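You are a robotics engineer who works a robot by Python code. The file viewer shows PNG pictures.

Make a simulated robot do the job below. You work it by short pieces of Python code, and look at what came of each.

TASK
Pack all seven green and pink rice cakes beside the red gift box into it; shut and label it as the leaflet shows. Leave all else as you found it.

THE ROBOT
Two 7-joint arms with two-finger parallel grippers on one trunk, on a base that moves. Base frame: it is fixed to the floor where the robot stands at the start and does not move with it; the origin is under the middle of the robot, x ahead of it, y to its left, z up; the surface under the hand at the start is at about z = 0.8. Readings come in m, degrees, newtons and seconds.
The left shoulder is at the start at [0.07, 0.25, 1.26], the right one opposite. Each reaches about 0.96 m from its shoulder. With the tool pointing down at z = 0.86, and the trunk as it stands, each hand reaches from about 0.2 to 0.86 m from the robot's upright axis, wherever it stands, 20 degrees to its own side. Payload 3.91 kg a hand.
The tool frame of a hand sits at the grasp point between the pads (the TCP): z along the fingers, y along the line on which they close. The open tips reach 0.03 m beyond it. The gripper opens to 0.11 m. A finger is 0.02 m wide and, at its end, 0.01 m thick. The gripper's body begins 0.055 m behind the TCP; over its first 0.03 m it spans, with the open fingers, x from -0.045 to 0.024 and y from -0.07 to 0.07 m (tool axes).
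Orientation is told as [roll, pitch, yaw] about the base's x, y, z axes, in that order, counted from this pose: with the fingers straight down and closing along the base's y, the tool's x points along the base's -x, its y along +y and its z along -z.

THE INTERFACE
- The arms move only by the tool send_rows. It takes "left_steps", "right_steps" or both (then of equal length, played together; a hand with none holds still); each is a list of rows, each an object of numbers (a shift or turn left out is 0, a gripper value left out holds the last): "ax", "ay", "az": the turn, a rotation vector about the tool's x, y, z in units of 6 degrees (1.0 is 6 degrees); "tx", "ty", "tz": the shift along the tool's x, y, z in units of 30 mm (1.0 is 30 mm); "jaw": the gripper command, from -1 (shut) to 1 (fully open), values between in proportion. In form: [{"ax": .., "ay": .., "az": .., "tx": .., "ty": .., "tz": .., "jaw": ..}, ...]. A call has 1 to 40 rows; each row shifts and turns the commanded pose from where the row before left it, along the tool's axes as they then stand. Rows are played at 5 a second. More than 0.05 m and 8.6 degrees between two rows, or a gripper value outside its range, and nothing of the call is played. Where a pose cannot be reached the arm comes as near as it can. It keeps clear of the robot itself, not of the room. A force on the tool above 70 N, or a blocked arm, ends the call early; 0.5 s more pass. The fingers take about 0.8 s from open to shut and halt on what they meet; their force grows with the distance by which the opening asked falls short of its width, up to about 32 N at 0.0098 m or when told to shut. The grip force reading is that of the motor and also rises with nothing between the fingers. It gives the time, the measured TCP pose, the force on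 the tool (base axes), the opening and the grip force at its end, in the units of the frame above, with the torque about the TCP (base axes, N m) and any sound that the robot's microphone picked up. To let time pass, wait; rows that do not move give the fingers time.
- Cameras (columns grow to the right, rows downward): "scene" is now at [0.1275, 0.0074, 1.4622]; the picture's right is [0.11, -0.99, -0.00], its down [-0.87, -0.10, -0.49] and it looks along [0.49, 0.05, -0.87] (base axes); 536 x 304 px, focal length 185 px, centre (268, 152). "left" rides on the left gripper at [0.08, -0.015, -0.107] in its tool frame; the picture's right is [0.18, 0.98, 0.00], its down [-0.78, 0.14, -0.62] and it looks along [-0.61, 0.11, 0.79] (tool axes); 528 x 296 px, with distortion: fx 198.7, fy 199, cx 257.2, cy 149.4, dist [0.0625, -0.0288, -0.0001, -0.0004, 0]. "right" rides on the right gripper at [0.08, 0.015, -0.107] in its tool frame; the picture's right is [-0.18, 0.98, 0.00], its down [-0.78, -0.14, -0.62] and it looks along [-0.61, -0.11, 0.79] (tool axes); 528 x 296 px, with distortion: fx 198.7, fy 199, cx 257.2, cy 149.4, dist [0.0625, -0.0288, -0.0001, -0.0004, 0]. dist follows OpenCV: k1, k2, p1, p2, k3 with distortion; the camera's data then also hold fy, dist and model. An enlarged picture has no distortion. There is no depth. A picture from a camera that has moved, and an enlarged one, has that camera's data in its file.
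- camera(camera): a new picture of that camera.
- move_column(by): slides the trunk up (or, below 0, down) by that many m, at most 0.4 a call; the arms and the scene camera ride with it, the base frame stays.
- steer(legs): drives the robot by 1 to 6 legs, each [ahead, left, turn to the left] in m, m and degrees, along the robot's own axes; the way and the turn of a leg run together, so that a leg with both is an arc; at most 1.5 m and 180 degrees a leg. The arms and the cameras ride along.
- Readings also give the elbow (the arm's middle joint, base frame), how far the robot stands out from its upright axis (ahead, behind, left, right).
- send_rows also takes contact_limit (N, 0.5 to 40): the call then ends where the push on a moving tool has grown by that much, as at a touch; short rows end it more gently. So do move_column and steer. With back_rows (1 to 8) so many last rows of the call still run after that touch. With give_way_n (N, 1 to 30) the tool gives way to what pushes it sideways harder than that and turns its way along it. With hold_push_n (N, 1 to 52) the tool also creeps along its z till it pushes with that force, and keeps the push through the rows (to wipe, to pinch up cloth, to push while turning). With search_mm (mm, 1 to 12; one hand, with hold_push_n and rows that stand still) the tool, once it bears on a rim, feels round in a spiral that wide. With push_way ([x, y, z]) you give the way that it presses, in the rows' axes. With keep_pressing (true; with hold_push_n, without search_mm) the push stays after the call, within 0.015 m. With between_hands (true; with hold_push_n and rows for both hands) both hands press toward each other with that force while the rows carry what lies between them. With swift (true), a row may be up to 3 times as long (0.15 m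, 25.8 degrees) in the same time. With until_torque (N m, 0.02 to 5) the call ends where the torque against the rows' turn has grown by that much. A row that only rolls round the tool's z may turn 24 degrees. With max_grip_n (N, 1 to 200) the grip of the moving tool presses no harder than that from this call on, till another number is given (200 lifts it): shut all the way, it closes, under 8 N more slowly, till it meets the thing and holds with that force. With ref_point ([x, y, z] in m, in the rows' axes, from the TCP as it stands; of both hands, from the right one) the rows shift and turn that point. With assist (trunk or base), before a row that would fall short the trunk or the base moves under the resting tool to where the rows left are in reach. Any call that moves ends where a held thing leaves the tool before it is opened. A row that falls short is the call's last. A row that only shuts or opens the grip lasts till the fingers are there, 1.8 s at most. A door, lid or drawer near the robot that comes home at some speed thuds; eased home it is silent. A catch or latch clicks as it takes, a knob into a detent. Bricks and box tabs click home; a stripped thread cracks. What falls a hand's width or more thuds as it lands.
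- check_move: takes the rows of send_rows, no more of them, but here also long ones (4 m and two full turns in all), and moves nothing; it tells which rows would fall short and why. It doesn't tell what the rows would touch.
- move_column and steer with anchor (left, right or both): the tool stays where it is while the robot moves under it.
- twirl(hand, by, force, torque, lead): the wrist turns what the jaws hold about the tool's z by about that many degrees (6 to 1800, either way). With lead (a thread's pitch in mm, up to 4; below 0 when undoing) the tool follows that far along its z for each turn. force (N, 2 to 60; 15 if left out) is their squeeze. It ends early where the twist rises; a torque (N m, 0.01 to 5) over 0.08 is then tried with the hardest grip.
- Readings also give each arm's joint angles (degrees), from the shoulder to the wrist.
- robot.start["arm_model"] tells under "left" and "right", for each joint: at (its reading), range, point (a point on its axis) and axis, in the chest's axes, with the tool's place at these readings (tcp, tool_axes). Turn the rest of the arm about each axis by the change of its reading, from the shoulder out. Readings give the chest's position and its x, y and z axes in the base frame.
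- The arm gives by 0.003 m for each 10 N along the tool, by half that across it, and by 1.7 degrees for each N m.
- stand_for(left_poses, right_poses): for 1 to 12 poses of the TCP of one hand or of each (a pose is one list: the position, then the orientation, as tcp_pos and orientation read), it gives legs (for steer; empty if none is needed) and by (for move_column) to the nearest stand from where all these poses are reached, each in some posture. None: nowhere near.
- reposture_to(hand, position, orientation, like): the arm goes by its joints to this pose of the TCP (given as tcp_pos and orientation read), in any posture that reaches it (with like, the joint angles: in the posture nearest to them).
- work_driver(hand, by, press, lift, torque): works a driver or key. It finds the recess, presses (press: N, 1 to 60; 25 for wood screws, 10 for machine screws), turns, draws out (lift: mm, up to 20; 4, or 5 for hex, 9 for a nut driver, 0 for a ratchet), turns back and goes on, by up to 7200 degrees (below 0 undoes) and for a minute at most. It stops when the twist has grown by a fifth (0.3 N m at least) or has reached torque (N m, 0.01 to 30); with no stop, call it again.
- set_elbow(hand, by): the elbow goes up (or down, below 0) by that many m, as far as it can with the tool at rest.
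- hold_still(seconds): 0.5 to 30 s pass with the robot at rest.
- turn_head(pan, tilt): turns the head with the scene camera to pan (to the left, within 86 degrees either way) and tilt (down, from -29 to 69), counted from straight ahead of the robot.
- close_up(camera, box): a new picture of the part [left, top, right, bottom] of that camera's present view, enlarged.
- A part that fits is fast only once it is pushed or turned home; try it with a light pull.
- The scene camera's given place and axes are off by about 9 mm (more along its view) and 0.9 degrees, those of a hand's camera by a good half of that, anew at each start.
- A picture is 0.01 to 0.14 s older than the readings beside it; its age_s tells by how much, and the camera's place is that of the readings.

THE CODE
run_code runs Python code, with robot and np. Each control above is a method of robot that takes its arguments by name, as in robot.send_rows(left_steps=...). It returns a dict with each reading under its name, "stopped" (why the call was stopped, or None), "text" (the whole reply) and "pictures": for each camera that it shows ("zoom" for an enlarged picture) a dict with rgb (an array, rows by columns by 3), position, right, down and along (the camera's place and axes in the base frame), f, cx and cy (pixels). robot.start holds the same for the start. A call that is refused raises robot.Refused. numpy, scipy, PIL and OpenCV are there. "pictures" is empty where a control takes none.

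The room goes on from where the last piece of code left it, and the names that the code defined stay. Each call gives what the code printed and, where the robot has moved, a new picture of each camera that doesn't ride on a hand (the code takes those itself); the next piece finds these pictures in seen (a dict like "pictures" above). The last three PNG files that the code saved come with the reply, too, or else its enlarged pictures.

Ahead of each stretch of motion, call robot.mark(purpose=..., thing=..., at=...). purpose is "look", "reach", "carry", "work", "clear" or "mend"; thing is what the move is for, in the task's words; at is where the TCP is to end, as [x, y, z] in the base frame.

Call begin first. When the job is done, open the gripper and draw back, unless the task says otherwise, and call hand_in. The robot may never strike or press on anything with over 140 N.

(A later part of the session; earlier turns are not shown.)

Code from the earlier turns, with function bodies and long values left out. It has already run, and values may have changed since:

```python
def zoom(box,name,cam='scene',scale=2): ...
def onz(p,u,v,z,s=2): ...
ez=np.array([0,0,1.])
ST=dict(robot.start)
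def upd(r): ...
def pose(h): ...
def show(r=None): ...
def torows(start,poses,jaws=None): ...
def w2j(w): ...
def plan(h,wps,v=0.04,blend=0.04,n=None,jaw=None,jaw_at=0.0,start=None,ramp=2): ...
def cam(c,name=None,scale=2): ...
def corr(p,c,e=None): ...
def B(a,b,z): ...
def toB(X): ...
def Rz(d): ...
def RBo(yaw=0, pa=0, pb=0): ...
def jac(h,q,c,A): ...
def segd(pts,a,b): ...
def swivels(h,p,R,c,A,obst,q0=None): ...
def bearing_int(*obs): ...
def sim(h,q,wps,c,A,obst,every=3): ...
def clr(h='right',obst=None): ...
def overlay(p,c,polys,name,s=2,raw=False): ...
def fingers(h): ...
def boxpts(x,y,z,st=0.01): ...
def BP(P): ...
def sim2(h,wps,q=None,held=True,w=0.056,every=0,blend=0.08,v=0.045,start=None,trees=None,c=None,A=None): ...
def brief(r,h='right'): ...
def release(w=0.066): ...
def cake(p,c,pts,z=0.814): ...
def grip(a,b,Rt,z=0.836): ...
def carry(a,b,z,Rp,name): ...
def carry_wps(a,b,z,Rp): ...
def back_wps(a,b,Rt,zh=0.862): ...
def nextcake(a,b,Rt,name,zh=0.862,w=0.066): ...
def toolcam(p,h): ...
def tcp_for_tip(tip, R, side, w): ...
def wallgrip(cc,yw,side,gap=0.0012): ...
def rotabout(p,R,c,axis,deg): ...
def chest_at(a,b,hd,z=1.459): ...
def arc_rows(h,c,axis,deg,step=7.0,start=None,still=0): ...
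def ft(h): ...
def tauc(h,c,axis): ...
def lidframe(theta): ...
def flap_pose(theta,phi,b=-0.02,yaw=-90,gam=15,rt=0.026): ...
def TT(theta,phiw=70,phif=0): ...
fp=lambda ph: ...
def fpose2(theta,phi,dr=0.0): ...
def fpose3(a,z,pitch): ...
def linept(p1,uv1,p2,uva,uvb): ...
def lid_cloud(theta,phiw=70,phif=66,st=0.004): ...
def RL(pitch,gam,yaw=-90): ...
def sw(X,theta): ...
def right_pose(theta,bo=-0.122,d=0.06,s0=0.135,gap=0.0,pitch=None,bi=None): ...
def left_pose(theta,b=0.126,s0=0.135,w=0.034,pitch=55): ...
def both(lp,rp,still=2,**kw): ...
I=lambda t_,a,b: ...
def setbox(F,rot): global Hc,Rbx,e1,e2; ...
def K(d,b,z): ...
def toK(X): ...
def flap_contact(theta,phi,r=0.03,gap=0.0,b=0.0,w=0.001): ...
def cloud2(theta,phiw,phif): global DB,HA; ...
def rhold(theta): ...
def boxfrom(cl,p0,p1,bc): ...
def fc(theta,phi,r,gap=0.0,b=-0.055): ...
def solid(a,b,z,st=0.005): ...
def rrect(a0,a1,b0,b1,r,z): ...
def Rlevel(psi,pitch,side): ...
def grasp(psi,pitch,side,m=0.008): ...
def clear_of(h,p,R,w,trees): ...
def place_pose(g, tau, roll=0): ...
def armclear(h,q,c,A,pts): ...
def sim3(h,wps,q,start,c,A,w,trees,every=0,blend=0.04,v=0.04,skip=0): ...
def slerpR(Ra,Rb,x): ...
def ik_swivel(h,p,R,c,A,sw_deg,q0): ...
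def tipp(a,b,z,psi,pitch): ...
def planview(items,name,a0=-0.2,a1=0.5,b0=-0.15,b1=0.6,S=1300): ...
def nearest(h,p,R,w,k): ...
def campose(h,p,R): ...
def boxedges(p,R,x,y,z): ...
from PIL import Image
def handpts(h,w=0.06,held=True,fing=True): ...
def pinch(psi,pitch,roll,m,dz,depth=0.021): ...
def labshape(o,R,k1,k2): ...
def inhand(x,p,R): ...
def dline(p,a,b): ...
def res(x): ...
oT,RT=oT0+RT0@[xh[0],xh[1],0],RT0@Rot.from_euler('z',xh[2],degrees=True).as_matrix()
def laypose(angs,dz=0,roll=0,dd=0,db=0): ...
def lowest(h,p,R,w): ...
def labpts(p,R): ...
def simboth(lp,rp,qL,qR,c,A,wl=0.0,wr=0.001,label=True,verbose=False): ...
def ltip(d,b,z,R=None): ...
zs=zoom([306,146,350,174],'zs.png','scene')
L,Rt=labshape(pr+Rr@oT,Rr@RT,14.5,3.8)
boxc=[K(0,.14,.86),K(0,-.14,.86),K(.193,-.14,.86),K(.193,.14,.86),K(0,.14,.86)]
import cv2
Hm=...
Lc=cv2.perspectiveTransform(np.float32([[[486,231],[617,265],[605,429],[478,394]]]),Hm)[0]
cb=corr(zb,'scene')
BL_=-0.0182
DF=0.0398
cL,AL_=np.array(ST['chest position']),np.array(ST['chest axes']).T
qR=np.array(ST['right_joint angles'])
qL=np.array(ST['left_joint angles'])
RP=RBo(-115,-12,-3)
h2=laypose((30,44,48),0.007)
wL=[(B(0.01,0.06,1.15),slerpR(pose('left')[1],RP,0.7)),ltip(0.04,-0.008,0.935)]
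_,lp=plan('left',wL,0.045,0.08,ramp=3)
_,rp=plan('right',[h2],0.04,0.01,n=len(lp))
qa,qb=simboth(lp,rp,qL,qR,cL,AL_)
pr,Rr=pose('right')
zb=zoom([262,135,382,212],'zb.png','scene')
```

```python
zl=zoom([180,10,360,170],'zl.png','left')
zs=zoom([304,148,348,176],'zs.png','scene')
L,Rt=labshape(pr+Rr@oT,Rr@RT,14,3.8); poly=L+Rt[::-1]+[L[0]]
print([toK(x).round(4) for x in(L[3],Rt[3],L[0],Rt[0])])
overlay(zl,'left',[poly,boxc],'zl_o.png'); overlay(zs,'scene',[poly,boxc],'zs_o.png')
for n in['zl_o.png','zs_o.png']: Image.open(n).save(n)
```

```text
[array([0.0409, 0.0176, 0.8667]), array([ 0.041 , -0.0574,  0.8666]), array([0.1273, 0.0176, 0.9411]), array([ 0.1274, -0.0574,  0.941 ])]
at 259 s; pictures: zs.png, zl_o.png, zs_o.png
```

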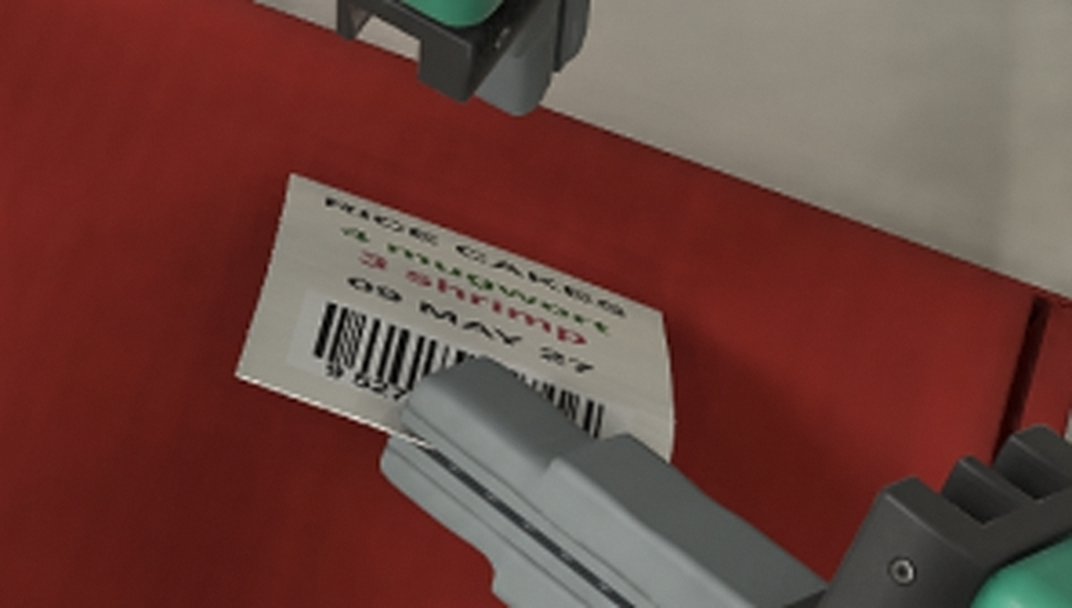

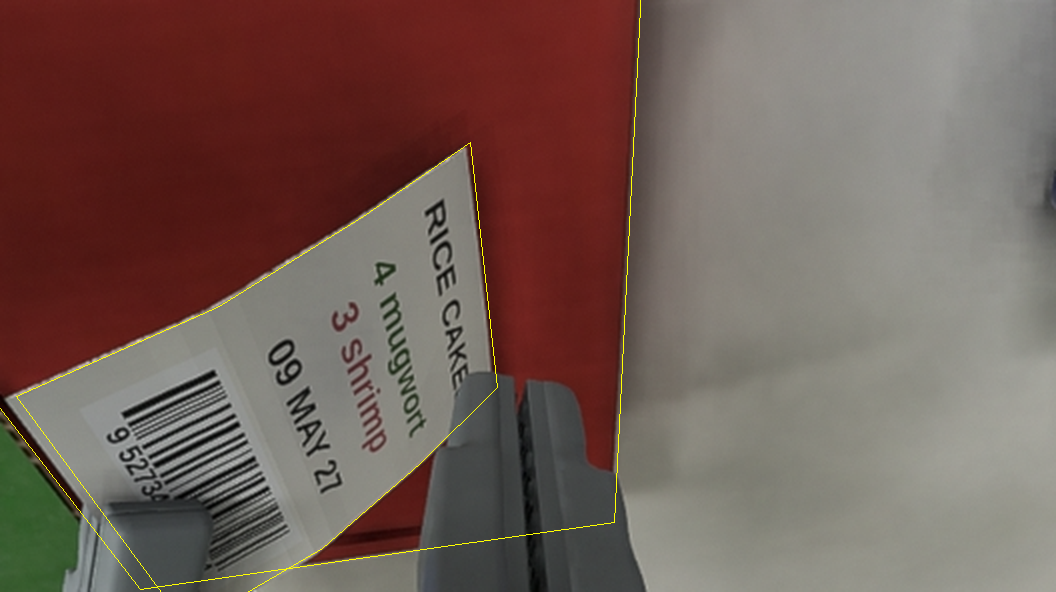

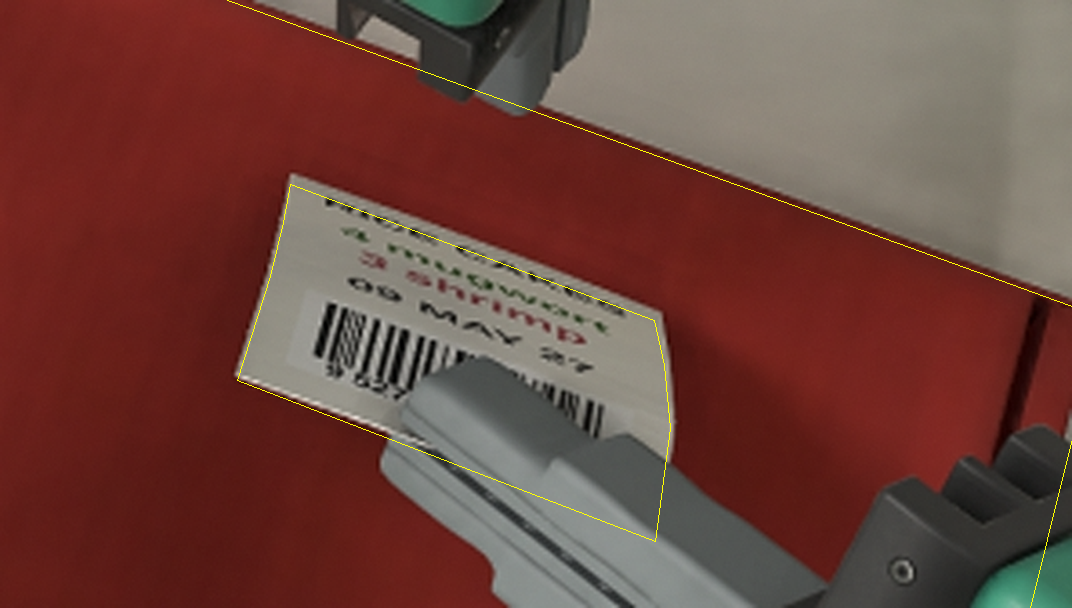

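```python
seq=[(30,44,48),(33,40,42),(36,36,35),(39,34,27),(42,32,18),(44,31,10),(46,30,4)]
rp=[laypose(seq[0],0.003)]+[laypose(a) for a in seq]
l0=pose('left'); l1=ltip(0.057,BL_,0.882)
lp=[(l0[0]+(l1[0]-l0[0])*s,slerpR(l0[1],l1[1],s)) for s in np.linspace(0,1,len(rp)+1)[1:]]
qR=np.array(ST['right_joint angles']); qL=np.array(ST['left_joint angles'])
simboth(lp,rp,qL,qR,cL,AL_,label=False)
robot.mark(purpose='carry',thing='label onto the lid of the red gift box',at=rp[-1][0].tolist())
r=both(lp,rp,still=0,contact_limit=4)
pr,Rr=pose('right'); print(toK(pr),toK(rp[-1][0]),toK(pose('left')[0]+0.03*pose('left')[1][:,2]))
tgt=[K(DF+x,BL_+y,0.8598) for x,y in[(0,.0375),(0,-.0375),(.115,-.0375),(.115,.0375),(0,.0375)]]
zl=zoom([130,10,360,180],'zl.png','left'); overlay(zl,'left',[tgt],'zl_o.png')
zs=zoom([296,146,352,186],'zs.png','scene'); overlay(zs,'scene',[tgt],'zs_o.png')
prr=cam('right','r.png')
for n in['zl_o.png','zs_o.png','r.png']: Image.open(n).save(n)
```

```text
8 {'-err': (-0.0, 7), 'hands': (0.041, 7), 'L-box': (0.017, 7), 'R-box': (0.018, 7), 'Larm-leaf': (0.07, 6)}
 L [ 53.  -3. -84.  70.  56. -76. -53.] [ 57.  -3. -82.  72.  58. -72. -53.] R [  57.   55. -124.  112.  -75.  -45.   69.] [  58.   56. -124.  113.  -72.  -36.   81.]
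None | B [ 0.0246 -0.0181  0.9108] ori [7.8, -9.7, -104.9] F [-0.1, -0.3, 0.1] w 0.001 g 0.0 elb [-0.17  0.34  1.15] []
None | B [-0.0617 -0.0349  0.9122] ori [-60.5, -37.0, 138.8] F [0.3, 0.6, 0.1] w 0.0004 g 14.6 elb [-0.15 -0.45  1.25] []
(array([-0.2, -0.3,  0.1]), array([-0.03, -0.03, -0.01])) (array([0.4, 0.5, 0.1]), array([-0.01,  0.  ,  0.  ]))
[ 0.142  -0.0391  0.9122] [ 0.1416 -0.0398  0.9128] [ 0.0566 -0.0161  0.8815]
at 262 s; pictures: scene, zl_o.png, zs_o.png, r.png
```

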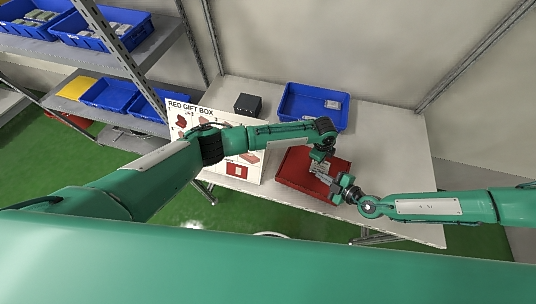

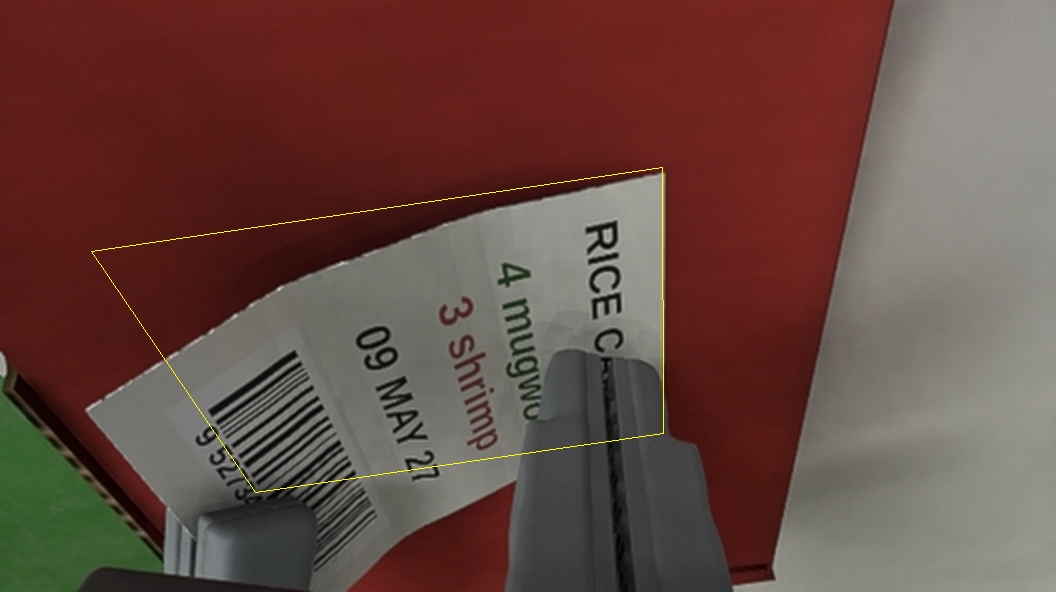

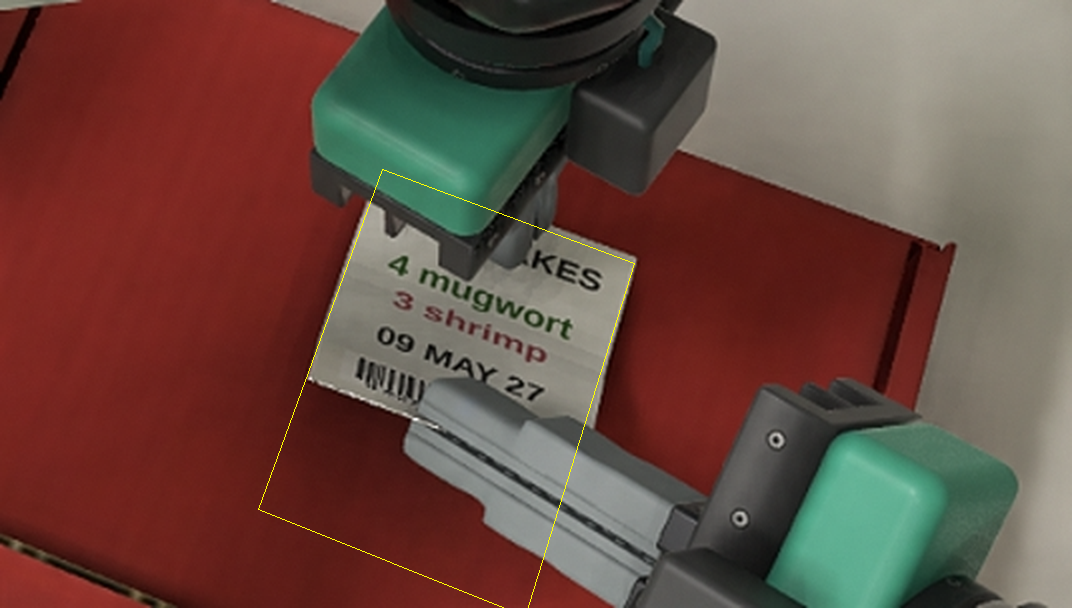

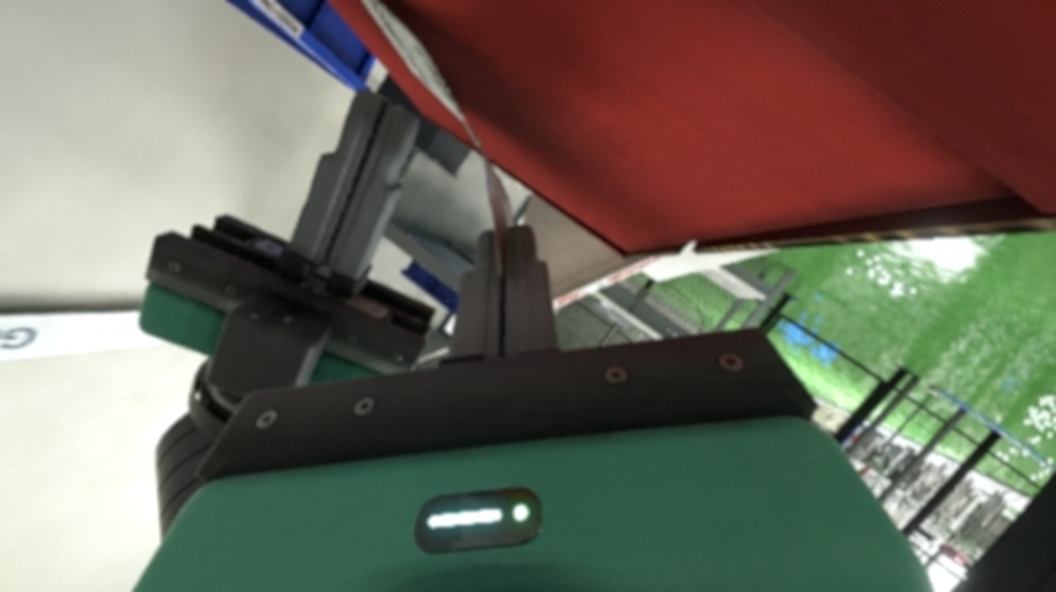

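```python
lp=[ltip(0.057,BL_-0.004,z) for z in(0.875,0.869,0.865,0.863,0.861,0.8595,0.858,0.8565,0.855,0.8535)]
rp=[laypose((46,30,2))]+[laypose((46,30,0))]*(len(lp)-1)
robot.mark(purpose='work',thing='label, press its far end onto the lid',at=ltip(0.057,BL_-0.004,0.86)[0].tolist())
r=both(lp,rp,still=0,contact_limit=5)
print(toK(pose('left')[0]+0.03*pose('left')[1][:,2])); print([l for l in r['text'].split('\n') if 'sound' in l or 'hear' in l or 'click' in l])
zl=zoom([130,10,360,180],'zl.png','left'); overlay(zl,'left',[tgt],'zl_o.png')
zs=zoom([296,146,352,186],'zs.png','scene'); overlay(zs,'scene',[tgt],'zs_o.png')
prr=cam('right','r.png')
for n in['zl_o.png','zs_o.png','r.png']: Image.open(n).save(n)
```

```text
stopped in row 8 (left hand): the force on the tool changed by as much as was asked; the commanded pose now lies on the row's line, as far along as the tool got | B [ 0.0227 -0.0264  0.892 ] ori [7.7, -9.3, -104.8] F [0.2, 0.1, 1.0] w 0.0 g 24.3 elb [-0.18  0.33  1.14] []
stopped in row 8 (left hand): the force on the tool changed by as much as was asked; the commanded pose now lies on the row's line, as far along as the tool got | B [-0.0586 -0.0351  0.9107] ori [-60.5, -37.0, 138.8] F [0.1, 0.2, -0.1] w 0.0004 g 14.8 elb [-0.15 -0.45  1.25] []
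(array([0.2, 0.1, 1. ]), array([ 0.04,  0.03, -0.01])) (array([ 0.1,  0.2, -0.1]), array([ 0.02,  0.01, -0.02]))
[ 0.0573 -0.0244  0.8627]
[]
at 264 s; pictures: scene, zl_o.png, zs_o.png, r.png
```

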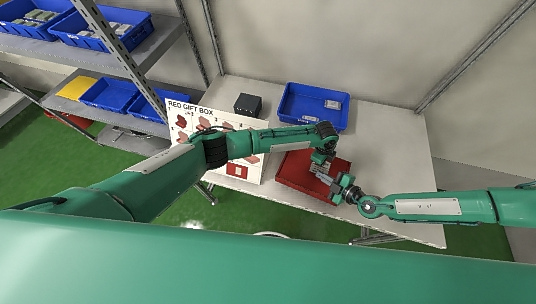

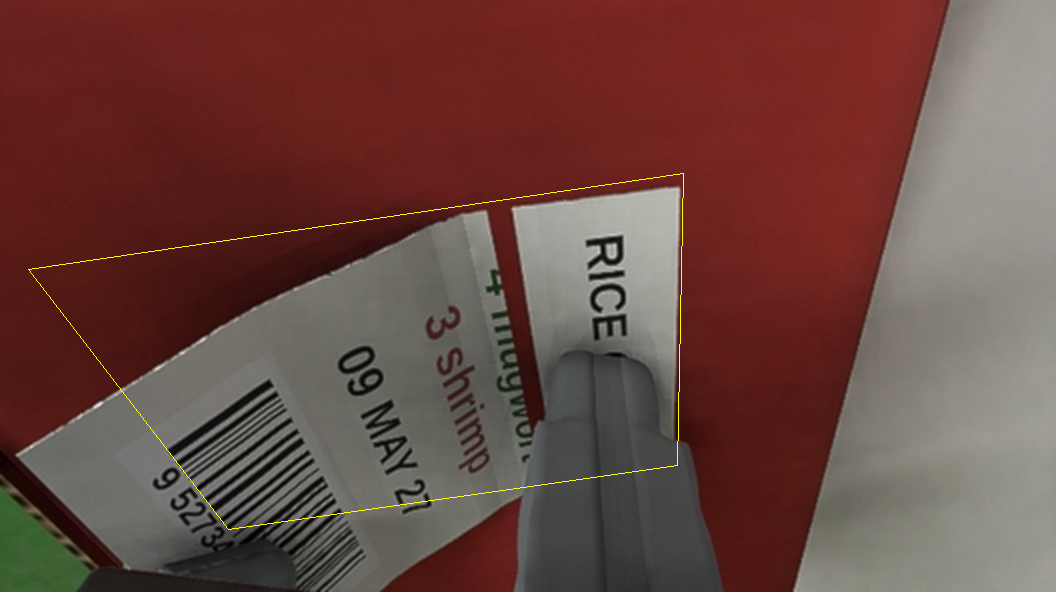

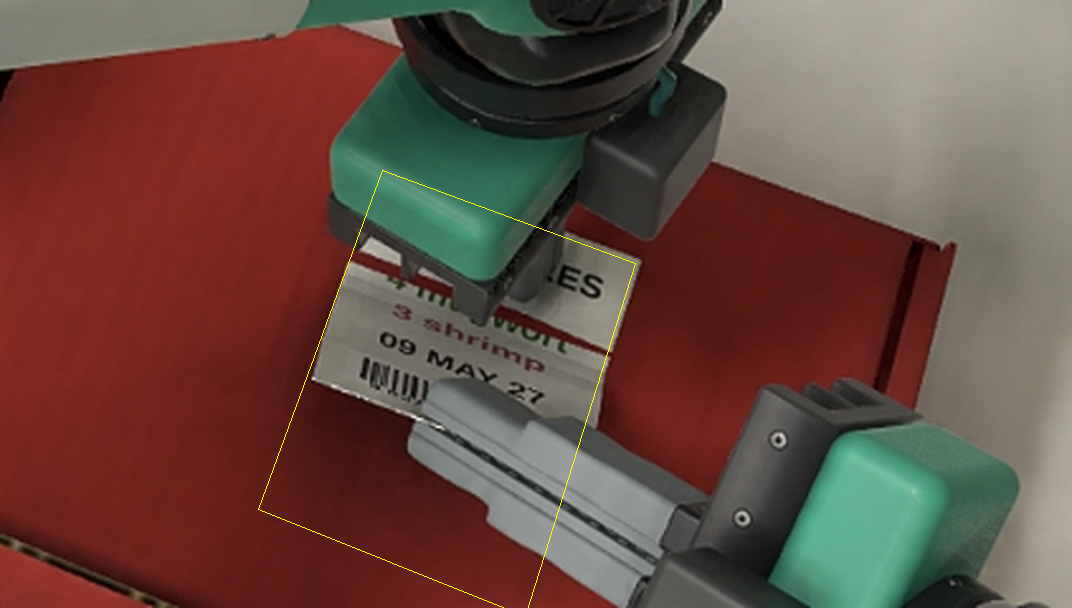

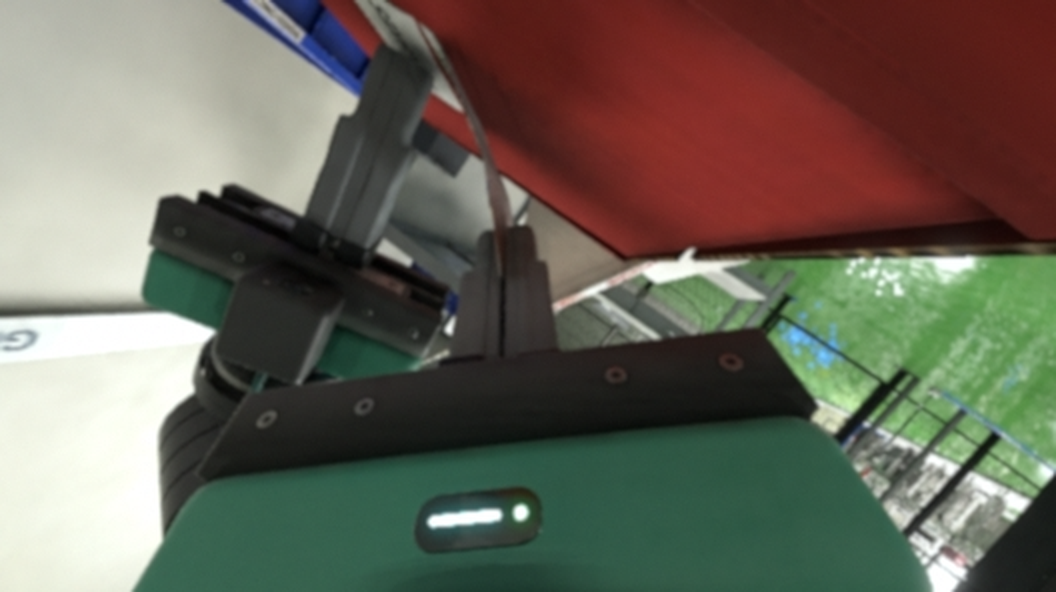

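```python
pr,Rr=pose('right')
RS=Rlevel(58,40,-1)
def rtip(d,b,z,R=RS): return K(d,b,z)-0.03*R[:,2],R
wR=[(pr-0.07*Rr[:,2],Rr),rtip(0.135,-0.112,0.878)]
qR=np.array(ST['right_joint angles']); qL=np.array(ST['left_joint angles'])
rows,rp=plan('right',wR,0.015,0.02)
qa,qb=simboth([pose('left')]*len(rp),rp,qL,qR,cL,AL_,label=False,wr=0.016)
print(lowest('right',*wR[-1],0.016),lowest('right',*rtip(0.135,-0.112,0.868),0.001))
simboth([ltip(d,BL_-0.027,0.8627) for d in(0.05,0.1,0.145)],[rtip(0.135,-0.112,0.868)]*3,qa,qb,cL,AL_,label=False)
print(robot.check_move(right_steps=rows)['text'][:200])
Rl_=pose('left')[1]
r=upd(robot.send_rows(left_steps=[{},{},{}],hold_push_n=5,push_way=(Rl_.T@-ez).tolist(),keep_pressing=True)); brief(r,'left')
robot.mark(purpose='clear',thing='label',at=wR[-1][0].tolist())
rows=[{'jaw':w2j(0.016)}]+rows
r=upd(robot.send_rows(right_steps=rows)); brief(r); brief(r,'left')
zl=zoom([110,10,360,180],'zl.png','left'); overlay(zl,'left',[tgt],'zl_o.png')
zs=zoom([290,146,358,192],'zs.png','scene'); overlay(zs,'scene',[tgt],'zs_o.png')
prr=cam('right','r.png')
for n in['zl_o.png','zs_o.png','r.png']: Image.open(n).save(n)
```

```text
24 {'-err': (-0.0, 23), 'hands': (0.019, 0), 'L-box': (0.001, 23), 'R-box': (0.003, 23), 'Larm-leaf': (0.071, 23)}
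 L [ 52.  -5. -84.  66.  55. -71. -54.] [ 52.  -5. -84.  66.  55. -71. -54.] R [  58.   56. -138.  112.  -80.  -36.   32.] [  71.   66. -124.  118.  -59.  -24.   84.]
(np.float64(0.003), array([-0.01 ,  0.018,  0.03 ])) (np.float64(-0.001), array([-0.01,  0.01,  0.03]))
3 {'-err': (-0.0, 2), 'hands': (0.046, 2), 'L-box': (0.0, 1), 'R-box': (0.002, 2)}
 L [ 48.  -8. -88.  62.  48. -74. -55.] [ 52.  -0. -84.  83.  55. -70. -42.] R [  70.   62. -138.  114.  -61.  -25.   33.] [  70.   62. -138.  114.  -61.  -25.   33.]
every row is in reach
None | B [ 0.0225 -0.0263  0.8915] ori [7.7, -9.3, -104.8] F [-0.7, 0.1, 4.0] w 0.0 g 25.1 elb [-0.18  0.33  1.14] []
None | B [-0.0779 -0.1285  0.8988] ori [-50.2, -0.1, 158.3] F [-1.0, 0.2, -0.6] w 0.0165 g 0.1 elb [-0.2 -0.5  1.3] []
None | B [ 0.0226 -0.0264  0.8915] ori [7.8, -9.4, -104.8] F [0.5, 1.1, 5.2] w 0.0 g 25.6 elb [-0.18  0.33  1.14] []
at 270 s; pictures: scene, zl_o.png, zs_o.png, r.png
```

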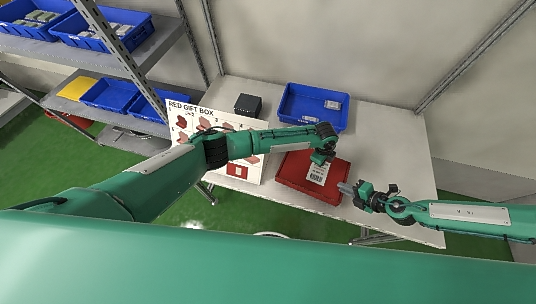

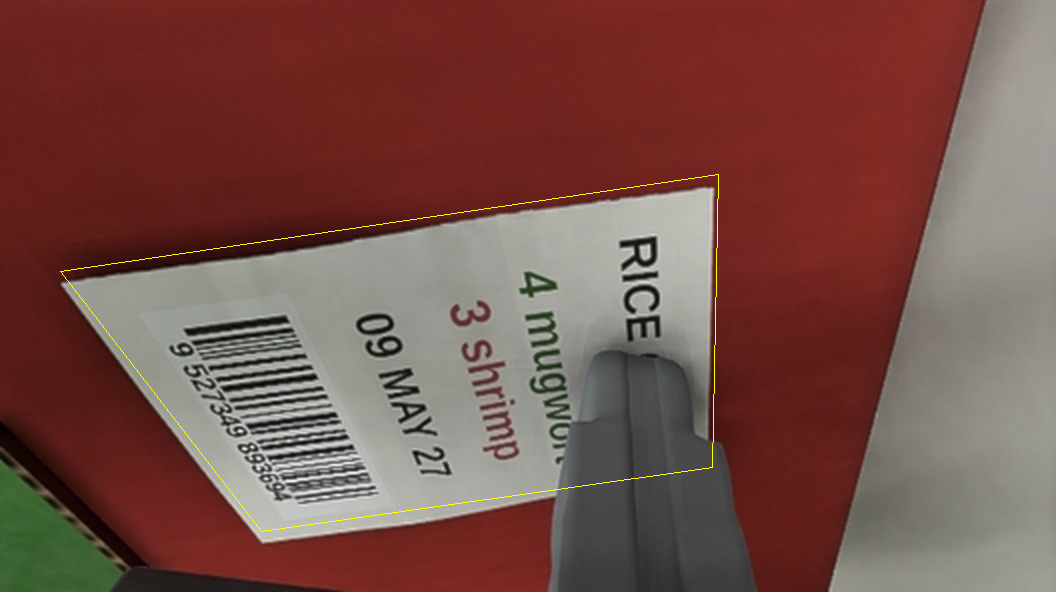

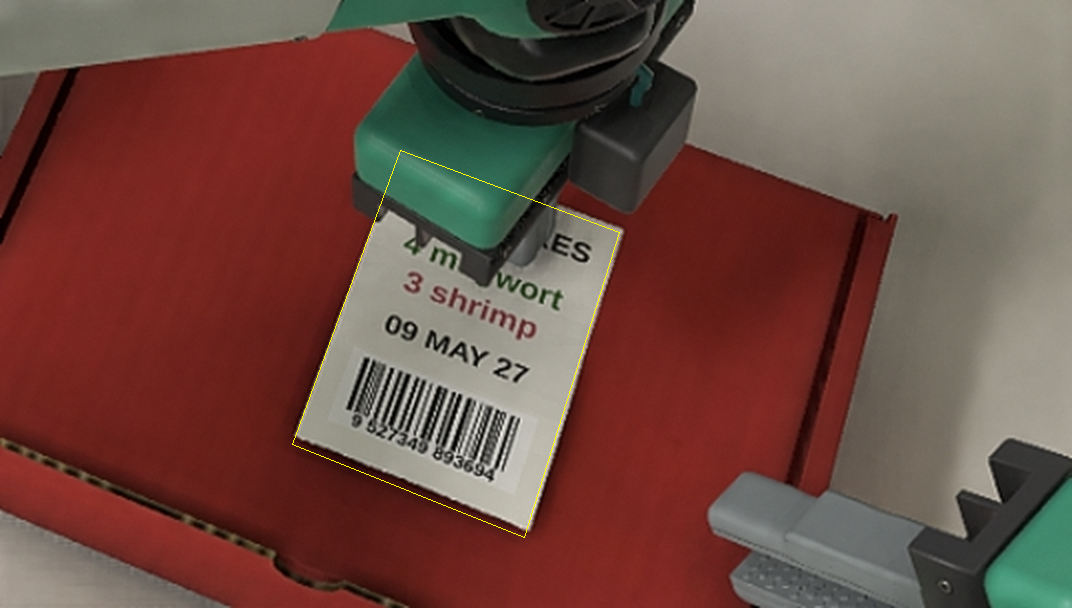

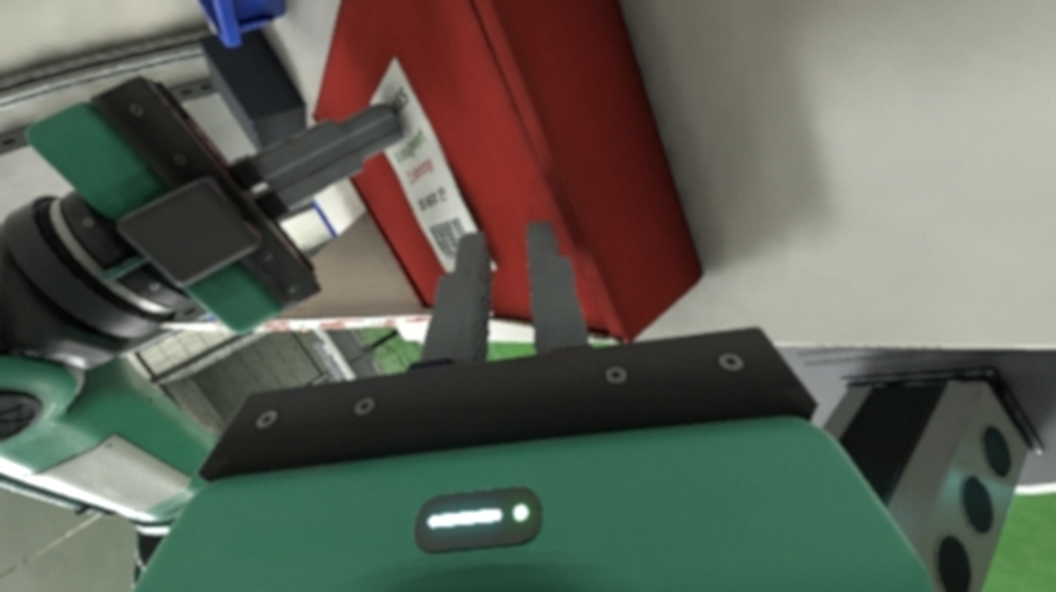

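```python
pr,Rr=pose('right'); pl_,Rl_=pose('left')
RP2=RBo(-108,-2,0); bc=-0.020; zt=toK(pl_+0.03*Rl_[:,2])[2]
s1=[ltip(0.057+(0.142-0.057)*s,-0.0244+(bc+0.0244)*s,zt-0.0012*s,slerpR(Rl_,RP2,s)) for s in [0.06,0.17,0.3,0.43,0.56,0.69,0.82,0.93,1]]
qR=np.array(ST['right_joint angles']); qL=np.array(ST['left_joint angles'])
rest=[ltip(d,bc+b,zt-0.0012,RP2) for d,b in[(0.142,.023),(0.1,.023),(0.053,.023),(0.053,-.023),(0.1,-.023),(0.142,-.023)]]
simboth(s1+rest,[(pr-0.006*ez,Rr)]*(len(s1)+6),qL,qR,cL,AL_,label=False,wr=0.016)
robot.mark(purpose='work',thing='red gift box, steady it',at=(pr-0.007*ez).tolist())
r=upd(robot.send_rows(right_steps=[{},{},{},{},{}],hold_push_n=7,push_way=(Rr.T@-ez).tolist(),keep_pressing=True)); brief(r); brief(r,'left'); print(toK(pose('right')[0])-toK(pr))
if ST['right_ft_force'][2]>4:
    robot.mark(purpose='work',thing='label, smooth it onto the lid',at=s1[-1][0].tolist())
    r=upd(robot.send_rows(left_steps=torows(pose('left'),s1),hold_push_n=5,keep_pressing=True)); brief(r,'left'); brief(r)
    print(toK(pose('left')[0]+0.03*pose('left')[1][:,2]))
zl=zoom([160,10,410,180],'zl.png','left'); overlay(zl,'left',[tgt,boxc],'zl_o.png')
zs=zoom([262,135,382,212],'zs.png','scene'); overlay(zs,'scene',[tgt,boxc],'zs_o.png')
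prr=cam('right','r.png')
for n in['zl_o.png','zs_o.png','r.png']: Image.open(n).save(n)
```

```text
15 {'-err': (-0.0, 14), 'hands': (0.044, 14), 'L-box': (0.0, 3), 'R-box': (0.001, 0), 'Larm-leaf': (0.071, 11)}
 L [ 49. -14. -89.  55.  50. -83. -53.] [ 54.   0. -85.  81.  55. -71. -35.] R [  59.   67. -123.  114.  -55.  -19.   23.] [  59.   67. -123.  114.  -55.  -19.   23.]
None | B [-0.0775 -0.1287  0.8905] ori [-50.1, 0.0, 158.3] F [0.1, -1.0, 4.8] w 0.0156 g 0.1 elb [-0.2  -0.5   1.28] []
None | B [ 0.0226 -0.0264  0.8915] ori [7.8, -9.4, -104.8] F [0.4, 0.6, 4.4] w 0.0 g 25.4 elb [-0.18  0.33  1.14] []
[-0.0005 -0.0001 -0.0083]
None | B [-0.0573 -0.0144  0.8883] ori [1.0, -1.9, -98.0] F [3.8, -0.3, 4.5] w 0.0 g 24.9 elb [-0.19  0.34  1.13] []
None | B [-0.0791 -0.1288  0.8908] ori [-50.0, 0.1, 158.4] F [-1.8, -0.9, 6.3] w 0.0159 g 0.1 elb [-0.19 -0.5   1.29] []
[ 0.1402 -0.0192  0.8583]
at 274 s; pictures: scene, zl_o.png, zs_o.png, r.png
```

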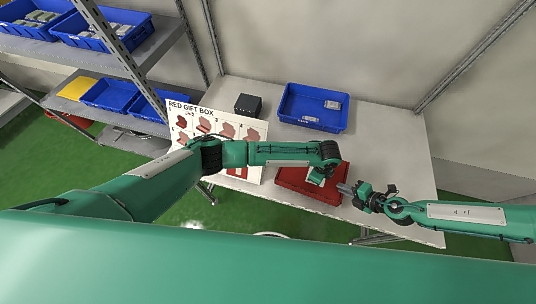

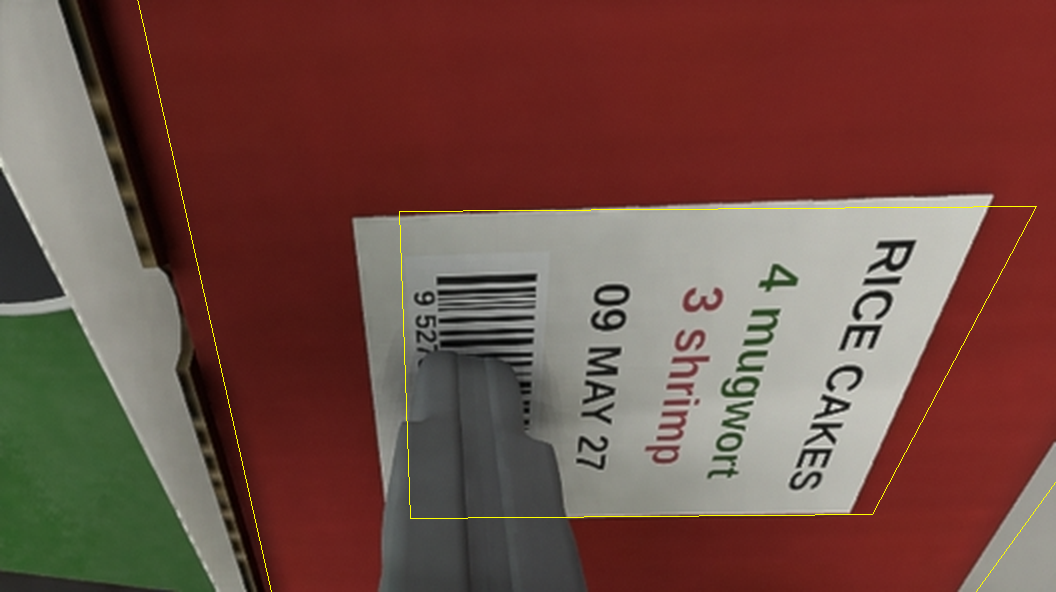

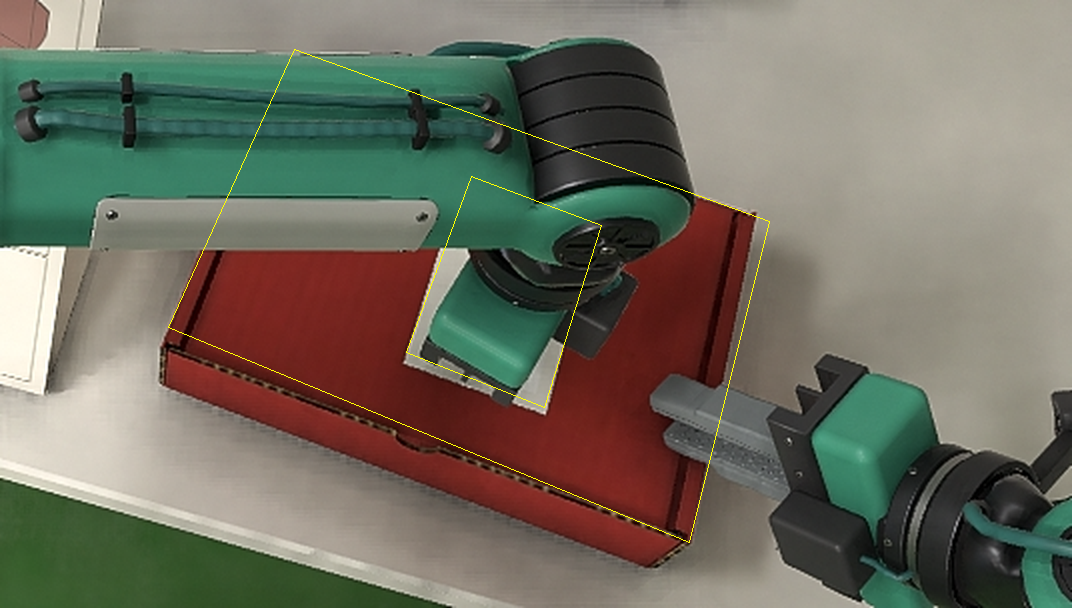

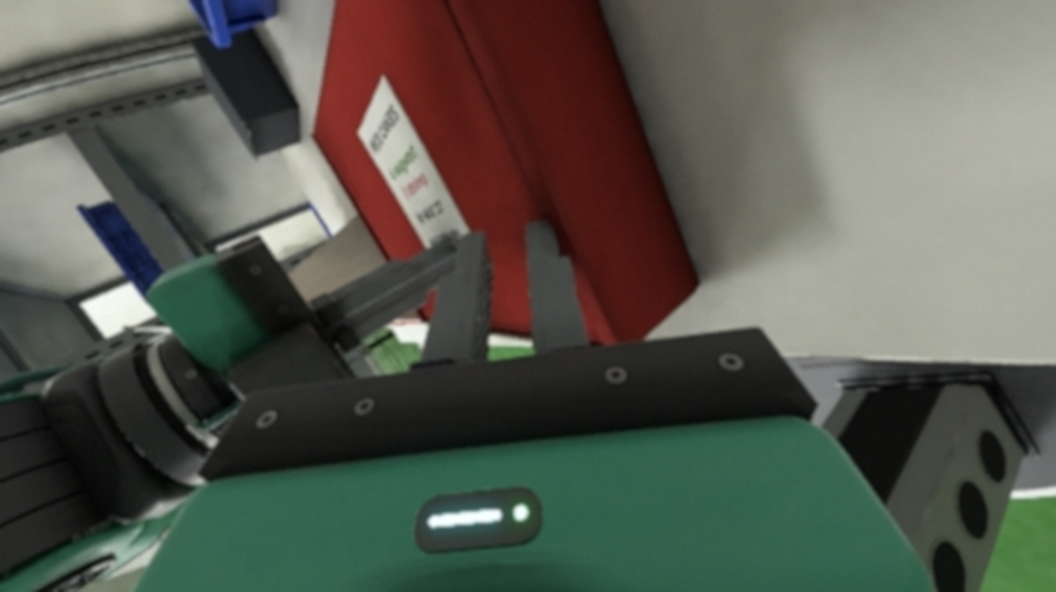

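```python
cl=corr(zl,'left'); cs=corr(zs,'scene')
P={n:toK(onz(cl,*uv,z)) for n,uv,z in[('nearL',(353,218),0.8585),('farL',(992,194),0.8605),('farR',(850,512),0.8605)]}
Q={n:toK(onz(cs,*uv,0.861)) for n,uv in[('FL',(162,343)),('FR',(688,542)),('BR',(755,213))]}
print(P,Q)
rot=np.degrees(np.arctan2(Q['FL'][0]-Q['FR'][0],Q['FL'][1]-Q['FR'][1])); print('box turned',rot,'label',np.degrees(np.arctan2(P['farL'][1]-P['nearL'][1],P['nearL'][0]-P['farL'][0])))
Fm=toB(K(*((Q['FL']+Q['FR'])/2))); print(Fm)
setbox((Fm[0]-0.0007,Fm[1]),-8.2+rot)
for n,uv,z in[('nearL',(353,218),0.8585),('farL',(992,194),0.8605),('farR',(850,512),0.8605)]: print(n,toK(onz(cl,*uv,z)).round(4))
for n,uv in[('FL',(162,343)),('FR',(688,542)),('BR',(755,213)),('lab nearL',(404,363)),('lab nearR',(546,413))]: print(n,toK(onz(cs,*uv,0.861 if n[0]!='l' else 0.8585)).round(4))
print(toK(pose('left')[0]+0.03*pose('left')[1][:,2]))
```

```text
{'nearL': array([0.1633, 0.0178, 0.8585]), 'farL': array([0.0495, 0.0218, 0.8605]), 'farR': array([ 0.0464, -0.0543,  0.8605])} {'FL': array([0.203 , 0.1393, 0.861 ]), 'FR': array([ 0.1936, -0.1389,  0.861 ]), 'BR': array([-0.0014, -0.1312,  0.861 ])}
box turned 1.9352103054068497 label 2.013082638780424
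[-0.1118  0.012   0.861 ]
nearL [0.1568 0.0165 0.8585]
farL [0.0429 0.0167 0.8605]
farR [ 0.0423 -0.0595  0.8605]
FL [0.1923 0.1393 0.861 ]
FR [ 0.1923 -0.1391  0.861 ]
BR [-0.0028 -0.138   0.861 ]
lab nearL [0.1539 0.0172 0.8585]
lab nearR [ 0.1526 -0.0587  0.8585]
[ 0.1349 -0.0212  0.8583]
at 274 s; pictures: none, as the robot has not moved
```

```python
pr,Rr=pose('right'); pl_,Rl_=pose('left'); zt=toK(pl_+0.03*Rl_[:,2])[2]
w=[ltip(d,b,zt+(0.14-d)*0.018,Rl_) for d,b in[(0.143,-0.044),(0.054,-0.044),(0.054,0.002),(0.146,0.002)]]
rows,lp=plan('left',w,0.011,0.008)
qR=np.array(ST['right_joint angles']); qL=np.array(ST['left_joint angles'])
simboth(lp,[(pr,Rr)]*len(lp),qL,qR,cL,AL_,label=False,wr=0.016)
robot.mark(purpose='work',thing='label, smooth it onto the lid',at=w[-1][0].tolist())
r=upd(robot.send_rows(right_steps=[{},{}],hold_push_n=11,push_way=(Rr.T@-ez).tolist(),keep_pressing=True)); brief(r)
r=upd(robot.send_rows(left_steps=rows,hold_push_n=6)); brief(r,'left'); brief(r)
print(toK(pose('left')[0]+0.03*pose('left')[1][:,2]))
zl=zoom([160,10,410,180],'zl.png','left')
zs=zoom([262,135,382,212],'zs.png','scene')
prr=cam('right','r.png')
```

```text
25 {'-err': (-0.0, 24), 'hands': (0.046, 3), 'L-box': (0.001, 22), 'R-box': (0.001, 0), 'Larm-leaf': (0.071, 15)}
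 L [ 49. -12. -89.  58.  49. -83. -48.] [ 53.   1. -85.  82.  54. -79. -36.] R [  59.   67. -123.  114.  -55.  -19.   23.] [  59.   67. -123.  114.  -55.  -19.   23.]
None | B [-0.0782 -0.1283  0.8891] ori [-50.1, 0.3, 158.4] F [-2.9, -1.9, 12.2] w 0.0151 g 0.0 elb [-0.2  -0.5   1.29] []
None | B [-0.0662  0.0089  0.889 ] ori [1.0, -2.0, -98.1] F [2.7, 1.3, 5.5] w 0.0 g 24.8 elb [-0.2   0.36  1.12] []
None | B [-0.0785 -0.128   0.8887] ori [-50.1, 0.3, 158.4] F [-2.5, -1.6, 11.5] w 0.0151 g 0.0 elb [-0.2  -0.5   1.29] []
[0.1464 0.0009 0.859 ]
at 280 s; pictures: scene, zl.png, zs.png, r.png
```

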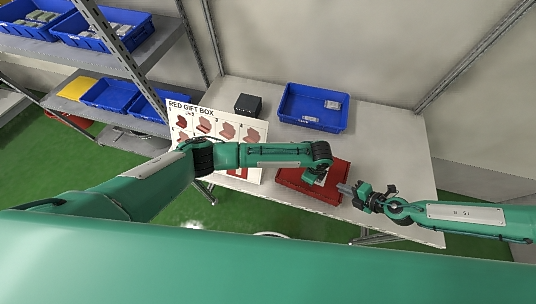

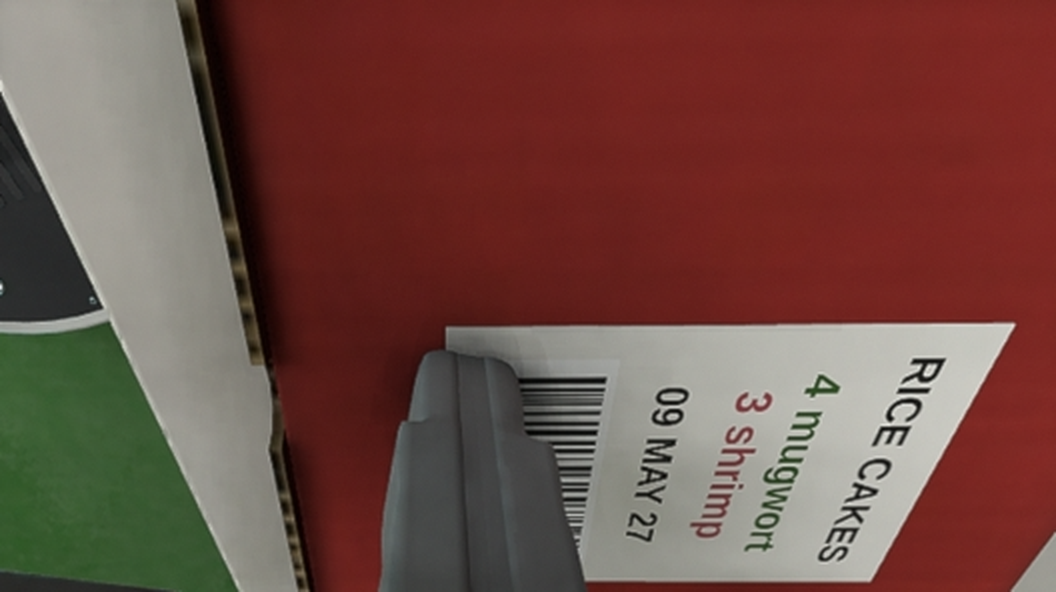

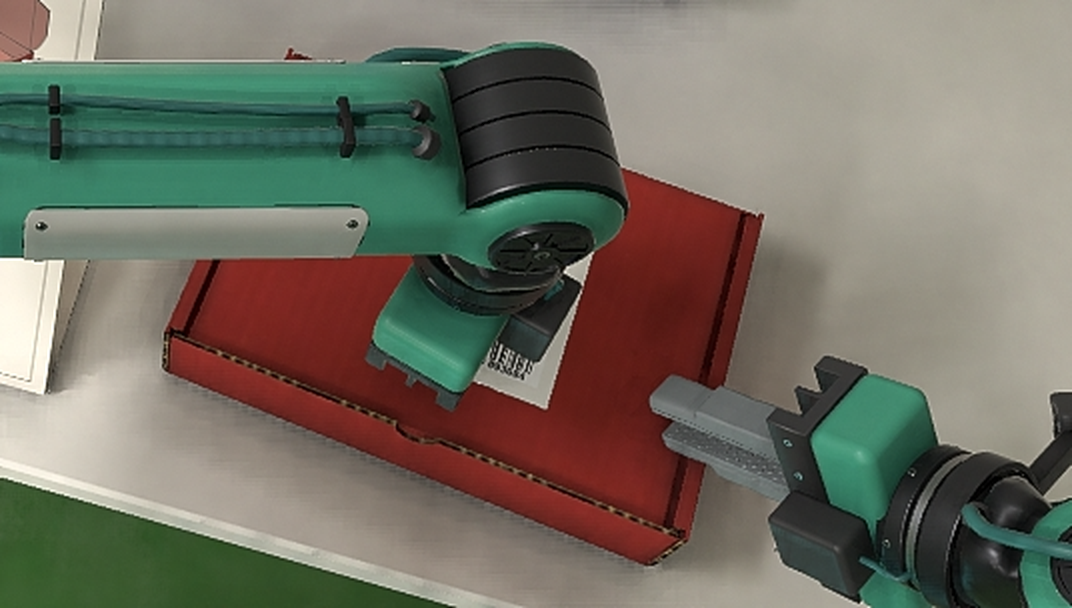

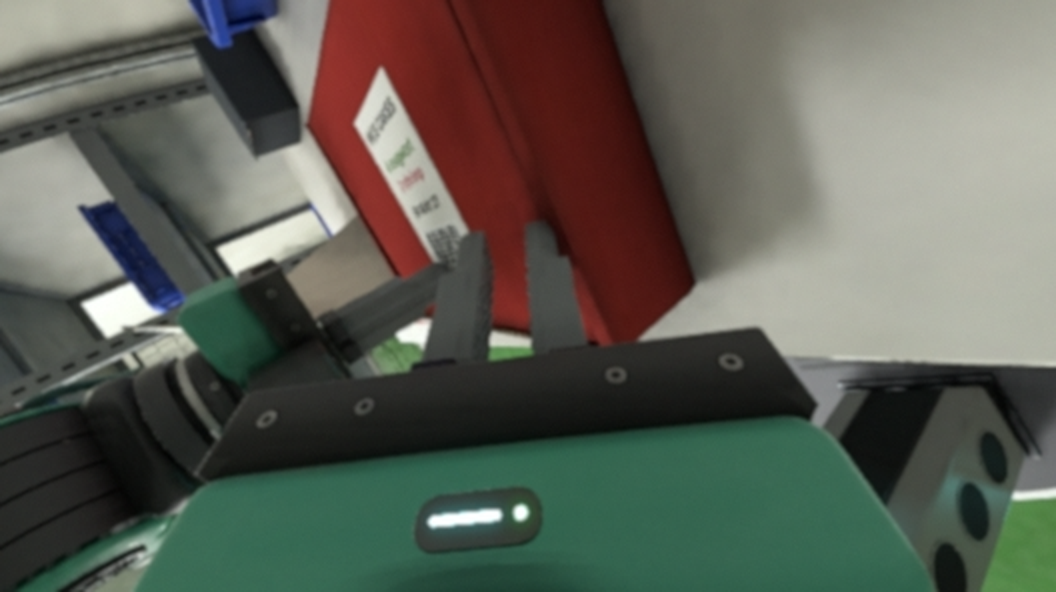

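```python
pr,Rr=pose('right'); pl_,Rl_=pose('left')
qR=np.array(ST['right_joint angles']); qL=np.array(ST['left_joint angles'])
wL=[(pl_+0.05*ez,Rl_),(B(-0.13,0.08,1.04),slerpR(Rl_,RL(20,0),0.5)),(B(-0.14,0.25,1.10),RL(20,0))]
wR=[(pr+0.045*ez,Rr),(B(-0.06,-0.25,1.01),Rlevel(45,30,-1))]
a,lp=plan('left',wL,0.04,0.05,ramp=3); b,rp=plan('right',wR,0.04,0.04,n=len(lp),ramp=3)
simboth(lp[1:],rp[1:],qL,qR,cL,AL_,label=False,wl=0.1,wr=0.016)
for i in range(len(a)):
    if i>=2: a[i]['jaw']=1.0
    if i>=5: b[i]['jaw']=1.0
print([round(x[0][2],3) for x in rp])
c=robot.check_move(left_steps=a,right_steps=b); print(c['text'][:300])
if 'every row is in reach' in c['text']:
    robot.mark(purpose='clear',thing='red gift box',at=wL[-1][0].tolist())
    r=upd(robot.send_rows(left_steps=a,right_steps=b)); show(r)
    ps=cam('scene','s.png'); zs=zoom([262,135,382,212],'zs.png','scene'); prr=cam('right','r.png')
```

```text
12 {'-err': (-0.0, 11), 'L-box': (0.024, 0), 'R-box': (0.008, 0)}
 L [  49.    1.  -86.   86.   44. -103.  -36.] [ 54.  40. -74. 138.  50. -87. -12.] R [  59.   68. -127.  116.  -94.  -19.   16.] [  66.   92. -115.  122.  -47.  -15.   64.]
[np.float64(0.893), np.float64(0.903), np.float64(0.917), np.float64(0.933), np.float64(0.945), np.float64(0.955), np.float64(0.965), np.float64(0.975), np.float64(0.985), np.float64(0.995), np.float64(1.003), np.float64(1.008), np.float64(1.01)]
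every row is in reach
stopped: None
left [0.3458, 0.1837, 1.0986] [19.4, 0.2, -79.5] F [0.3, 0.1, -0.6] open 0.1095 g 0.1 elb [0.1391, 0.5049, 1.197] q [52.5, 39.4, -74.6, 137.8, 43.7, -100.2, -13.4]
right [0.5175, -0.293, 1.0066] [-59.6, -0.4, 145.5] F [-0.1, -0.3, -0.9] open 0.1096 g 0.1 elb [0.3072, -0.6493, 1.3827] q [54.7, 91.6, -111.2, 121.3, -94.8, -17.9, 64.8]
  | left joints allow a turn about the tool's z of: [210.0, -200.0]
  | right joints allow a turn about the tool's z of: [110.0, -230.0]
  | robot x, y, heading: [0.0097, -0.0641, 20.9]
at 283 s; pictures: scene, s.png, zs.png, r.png
```

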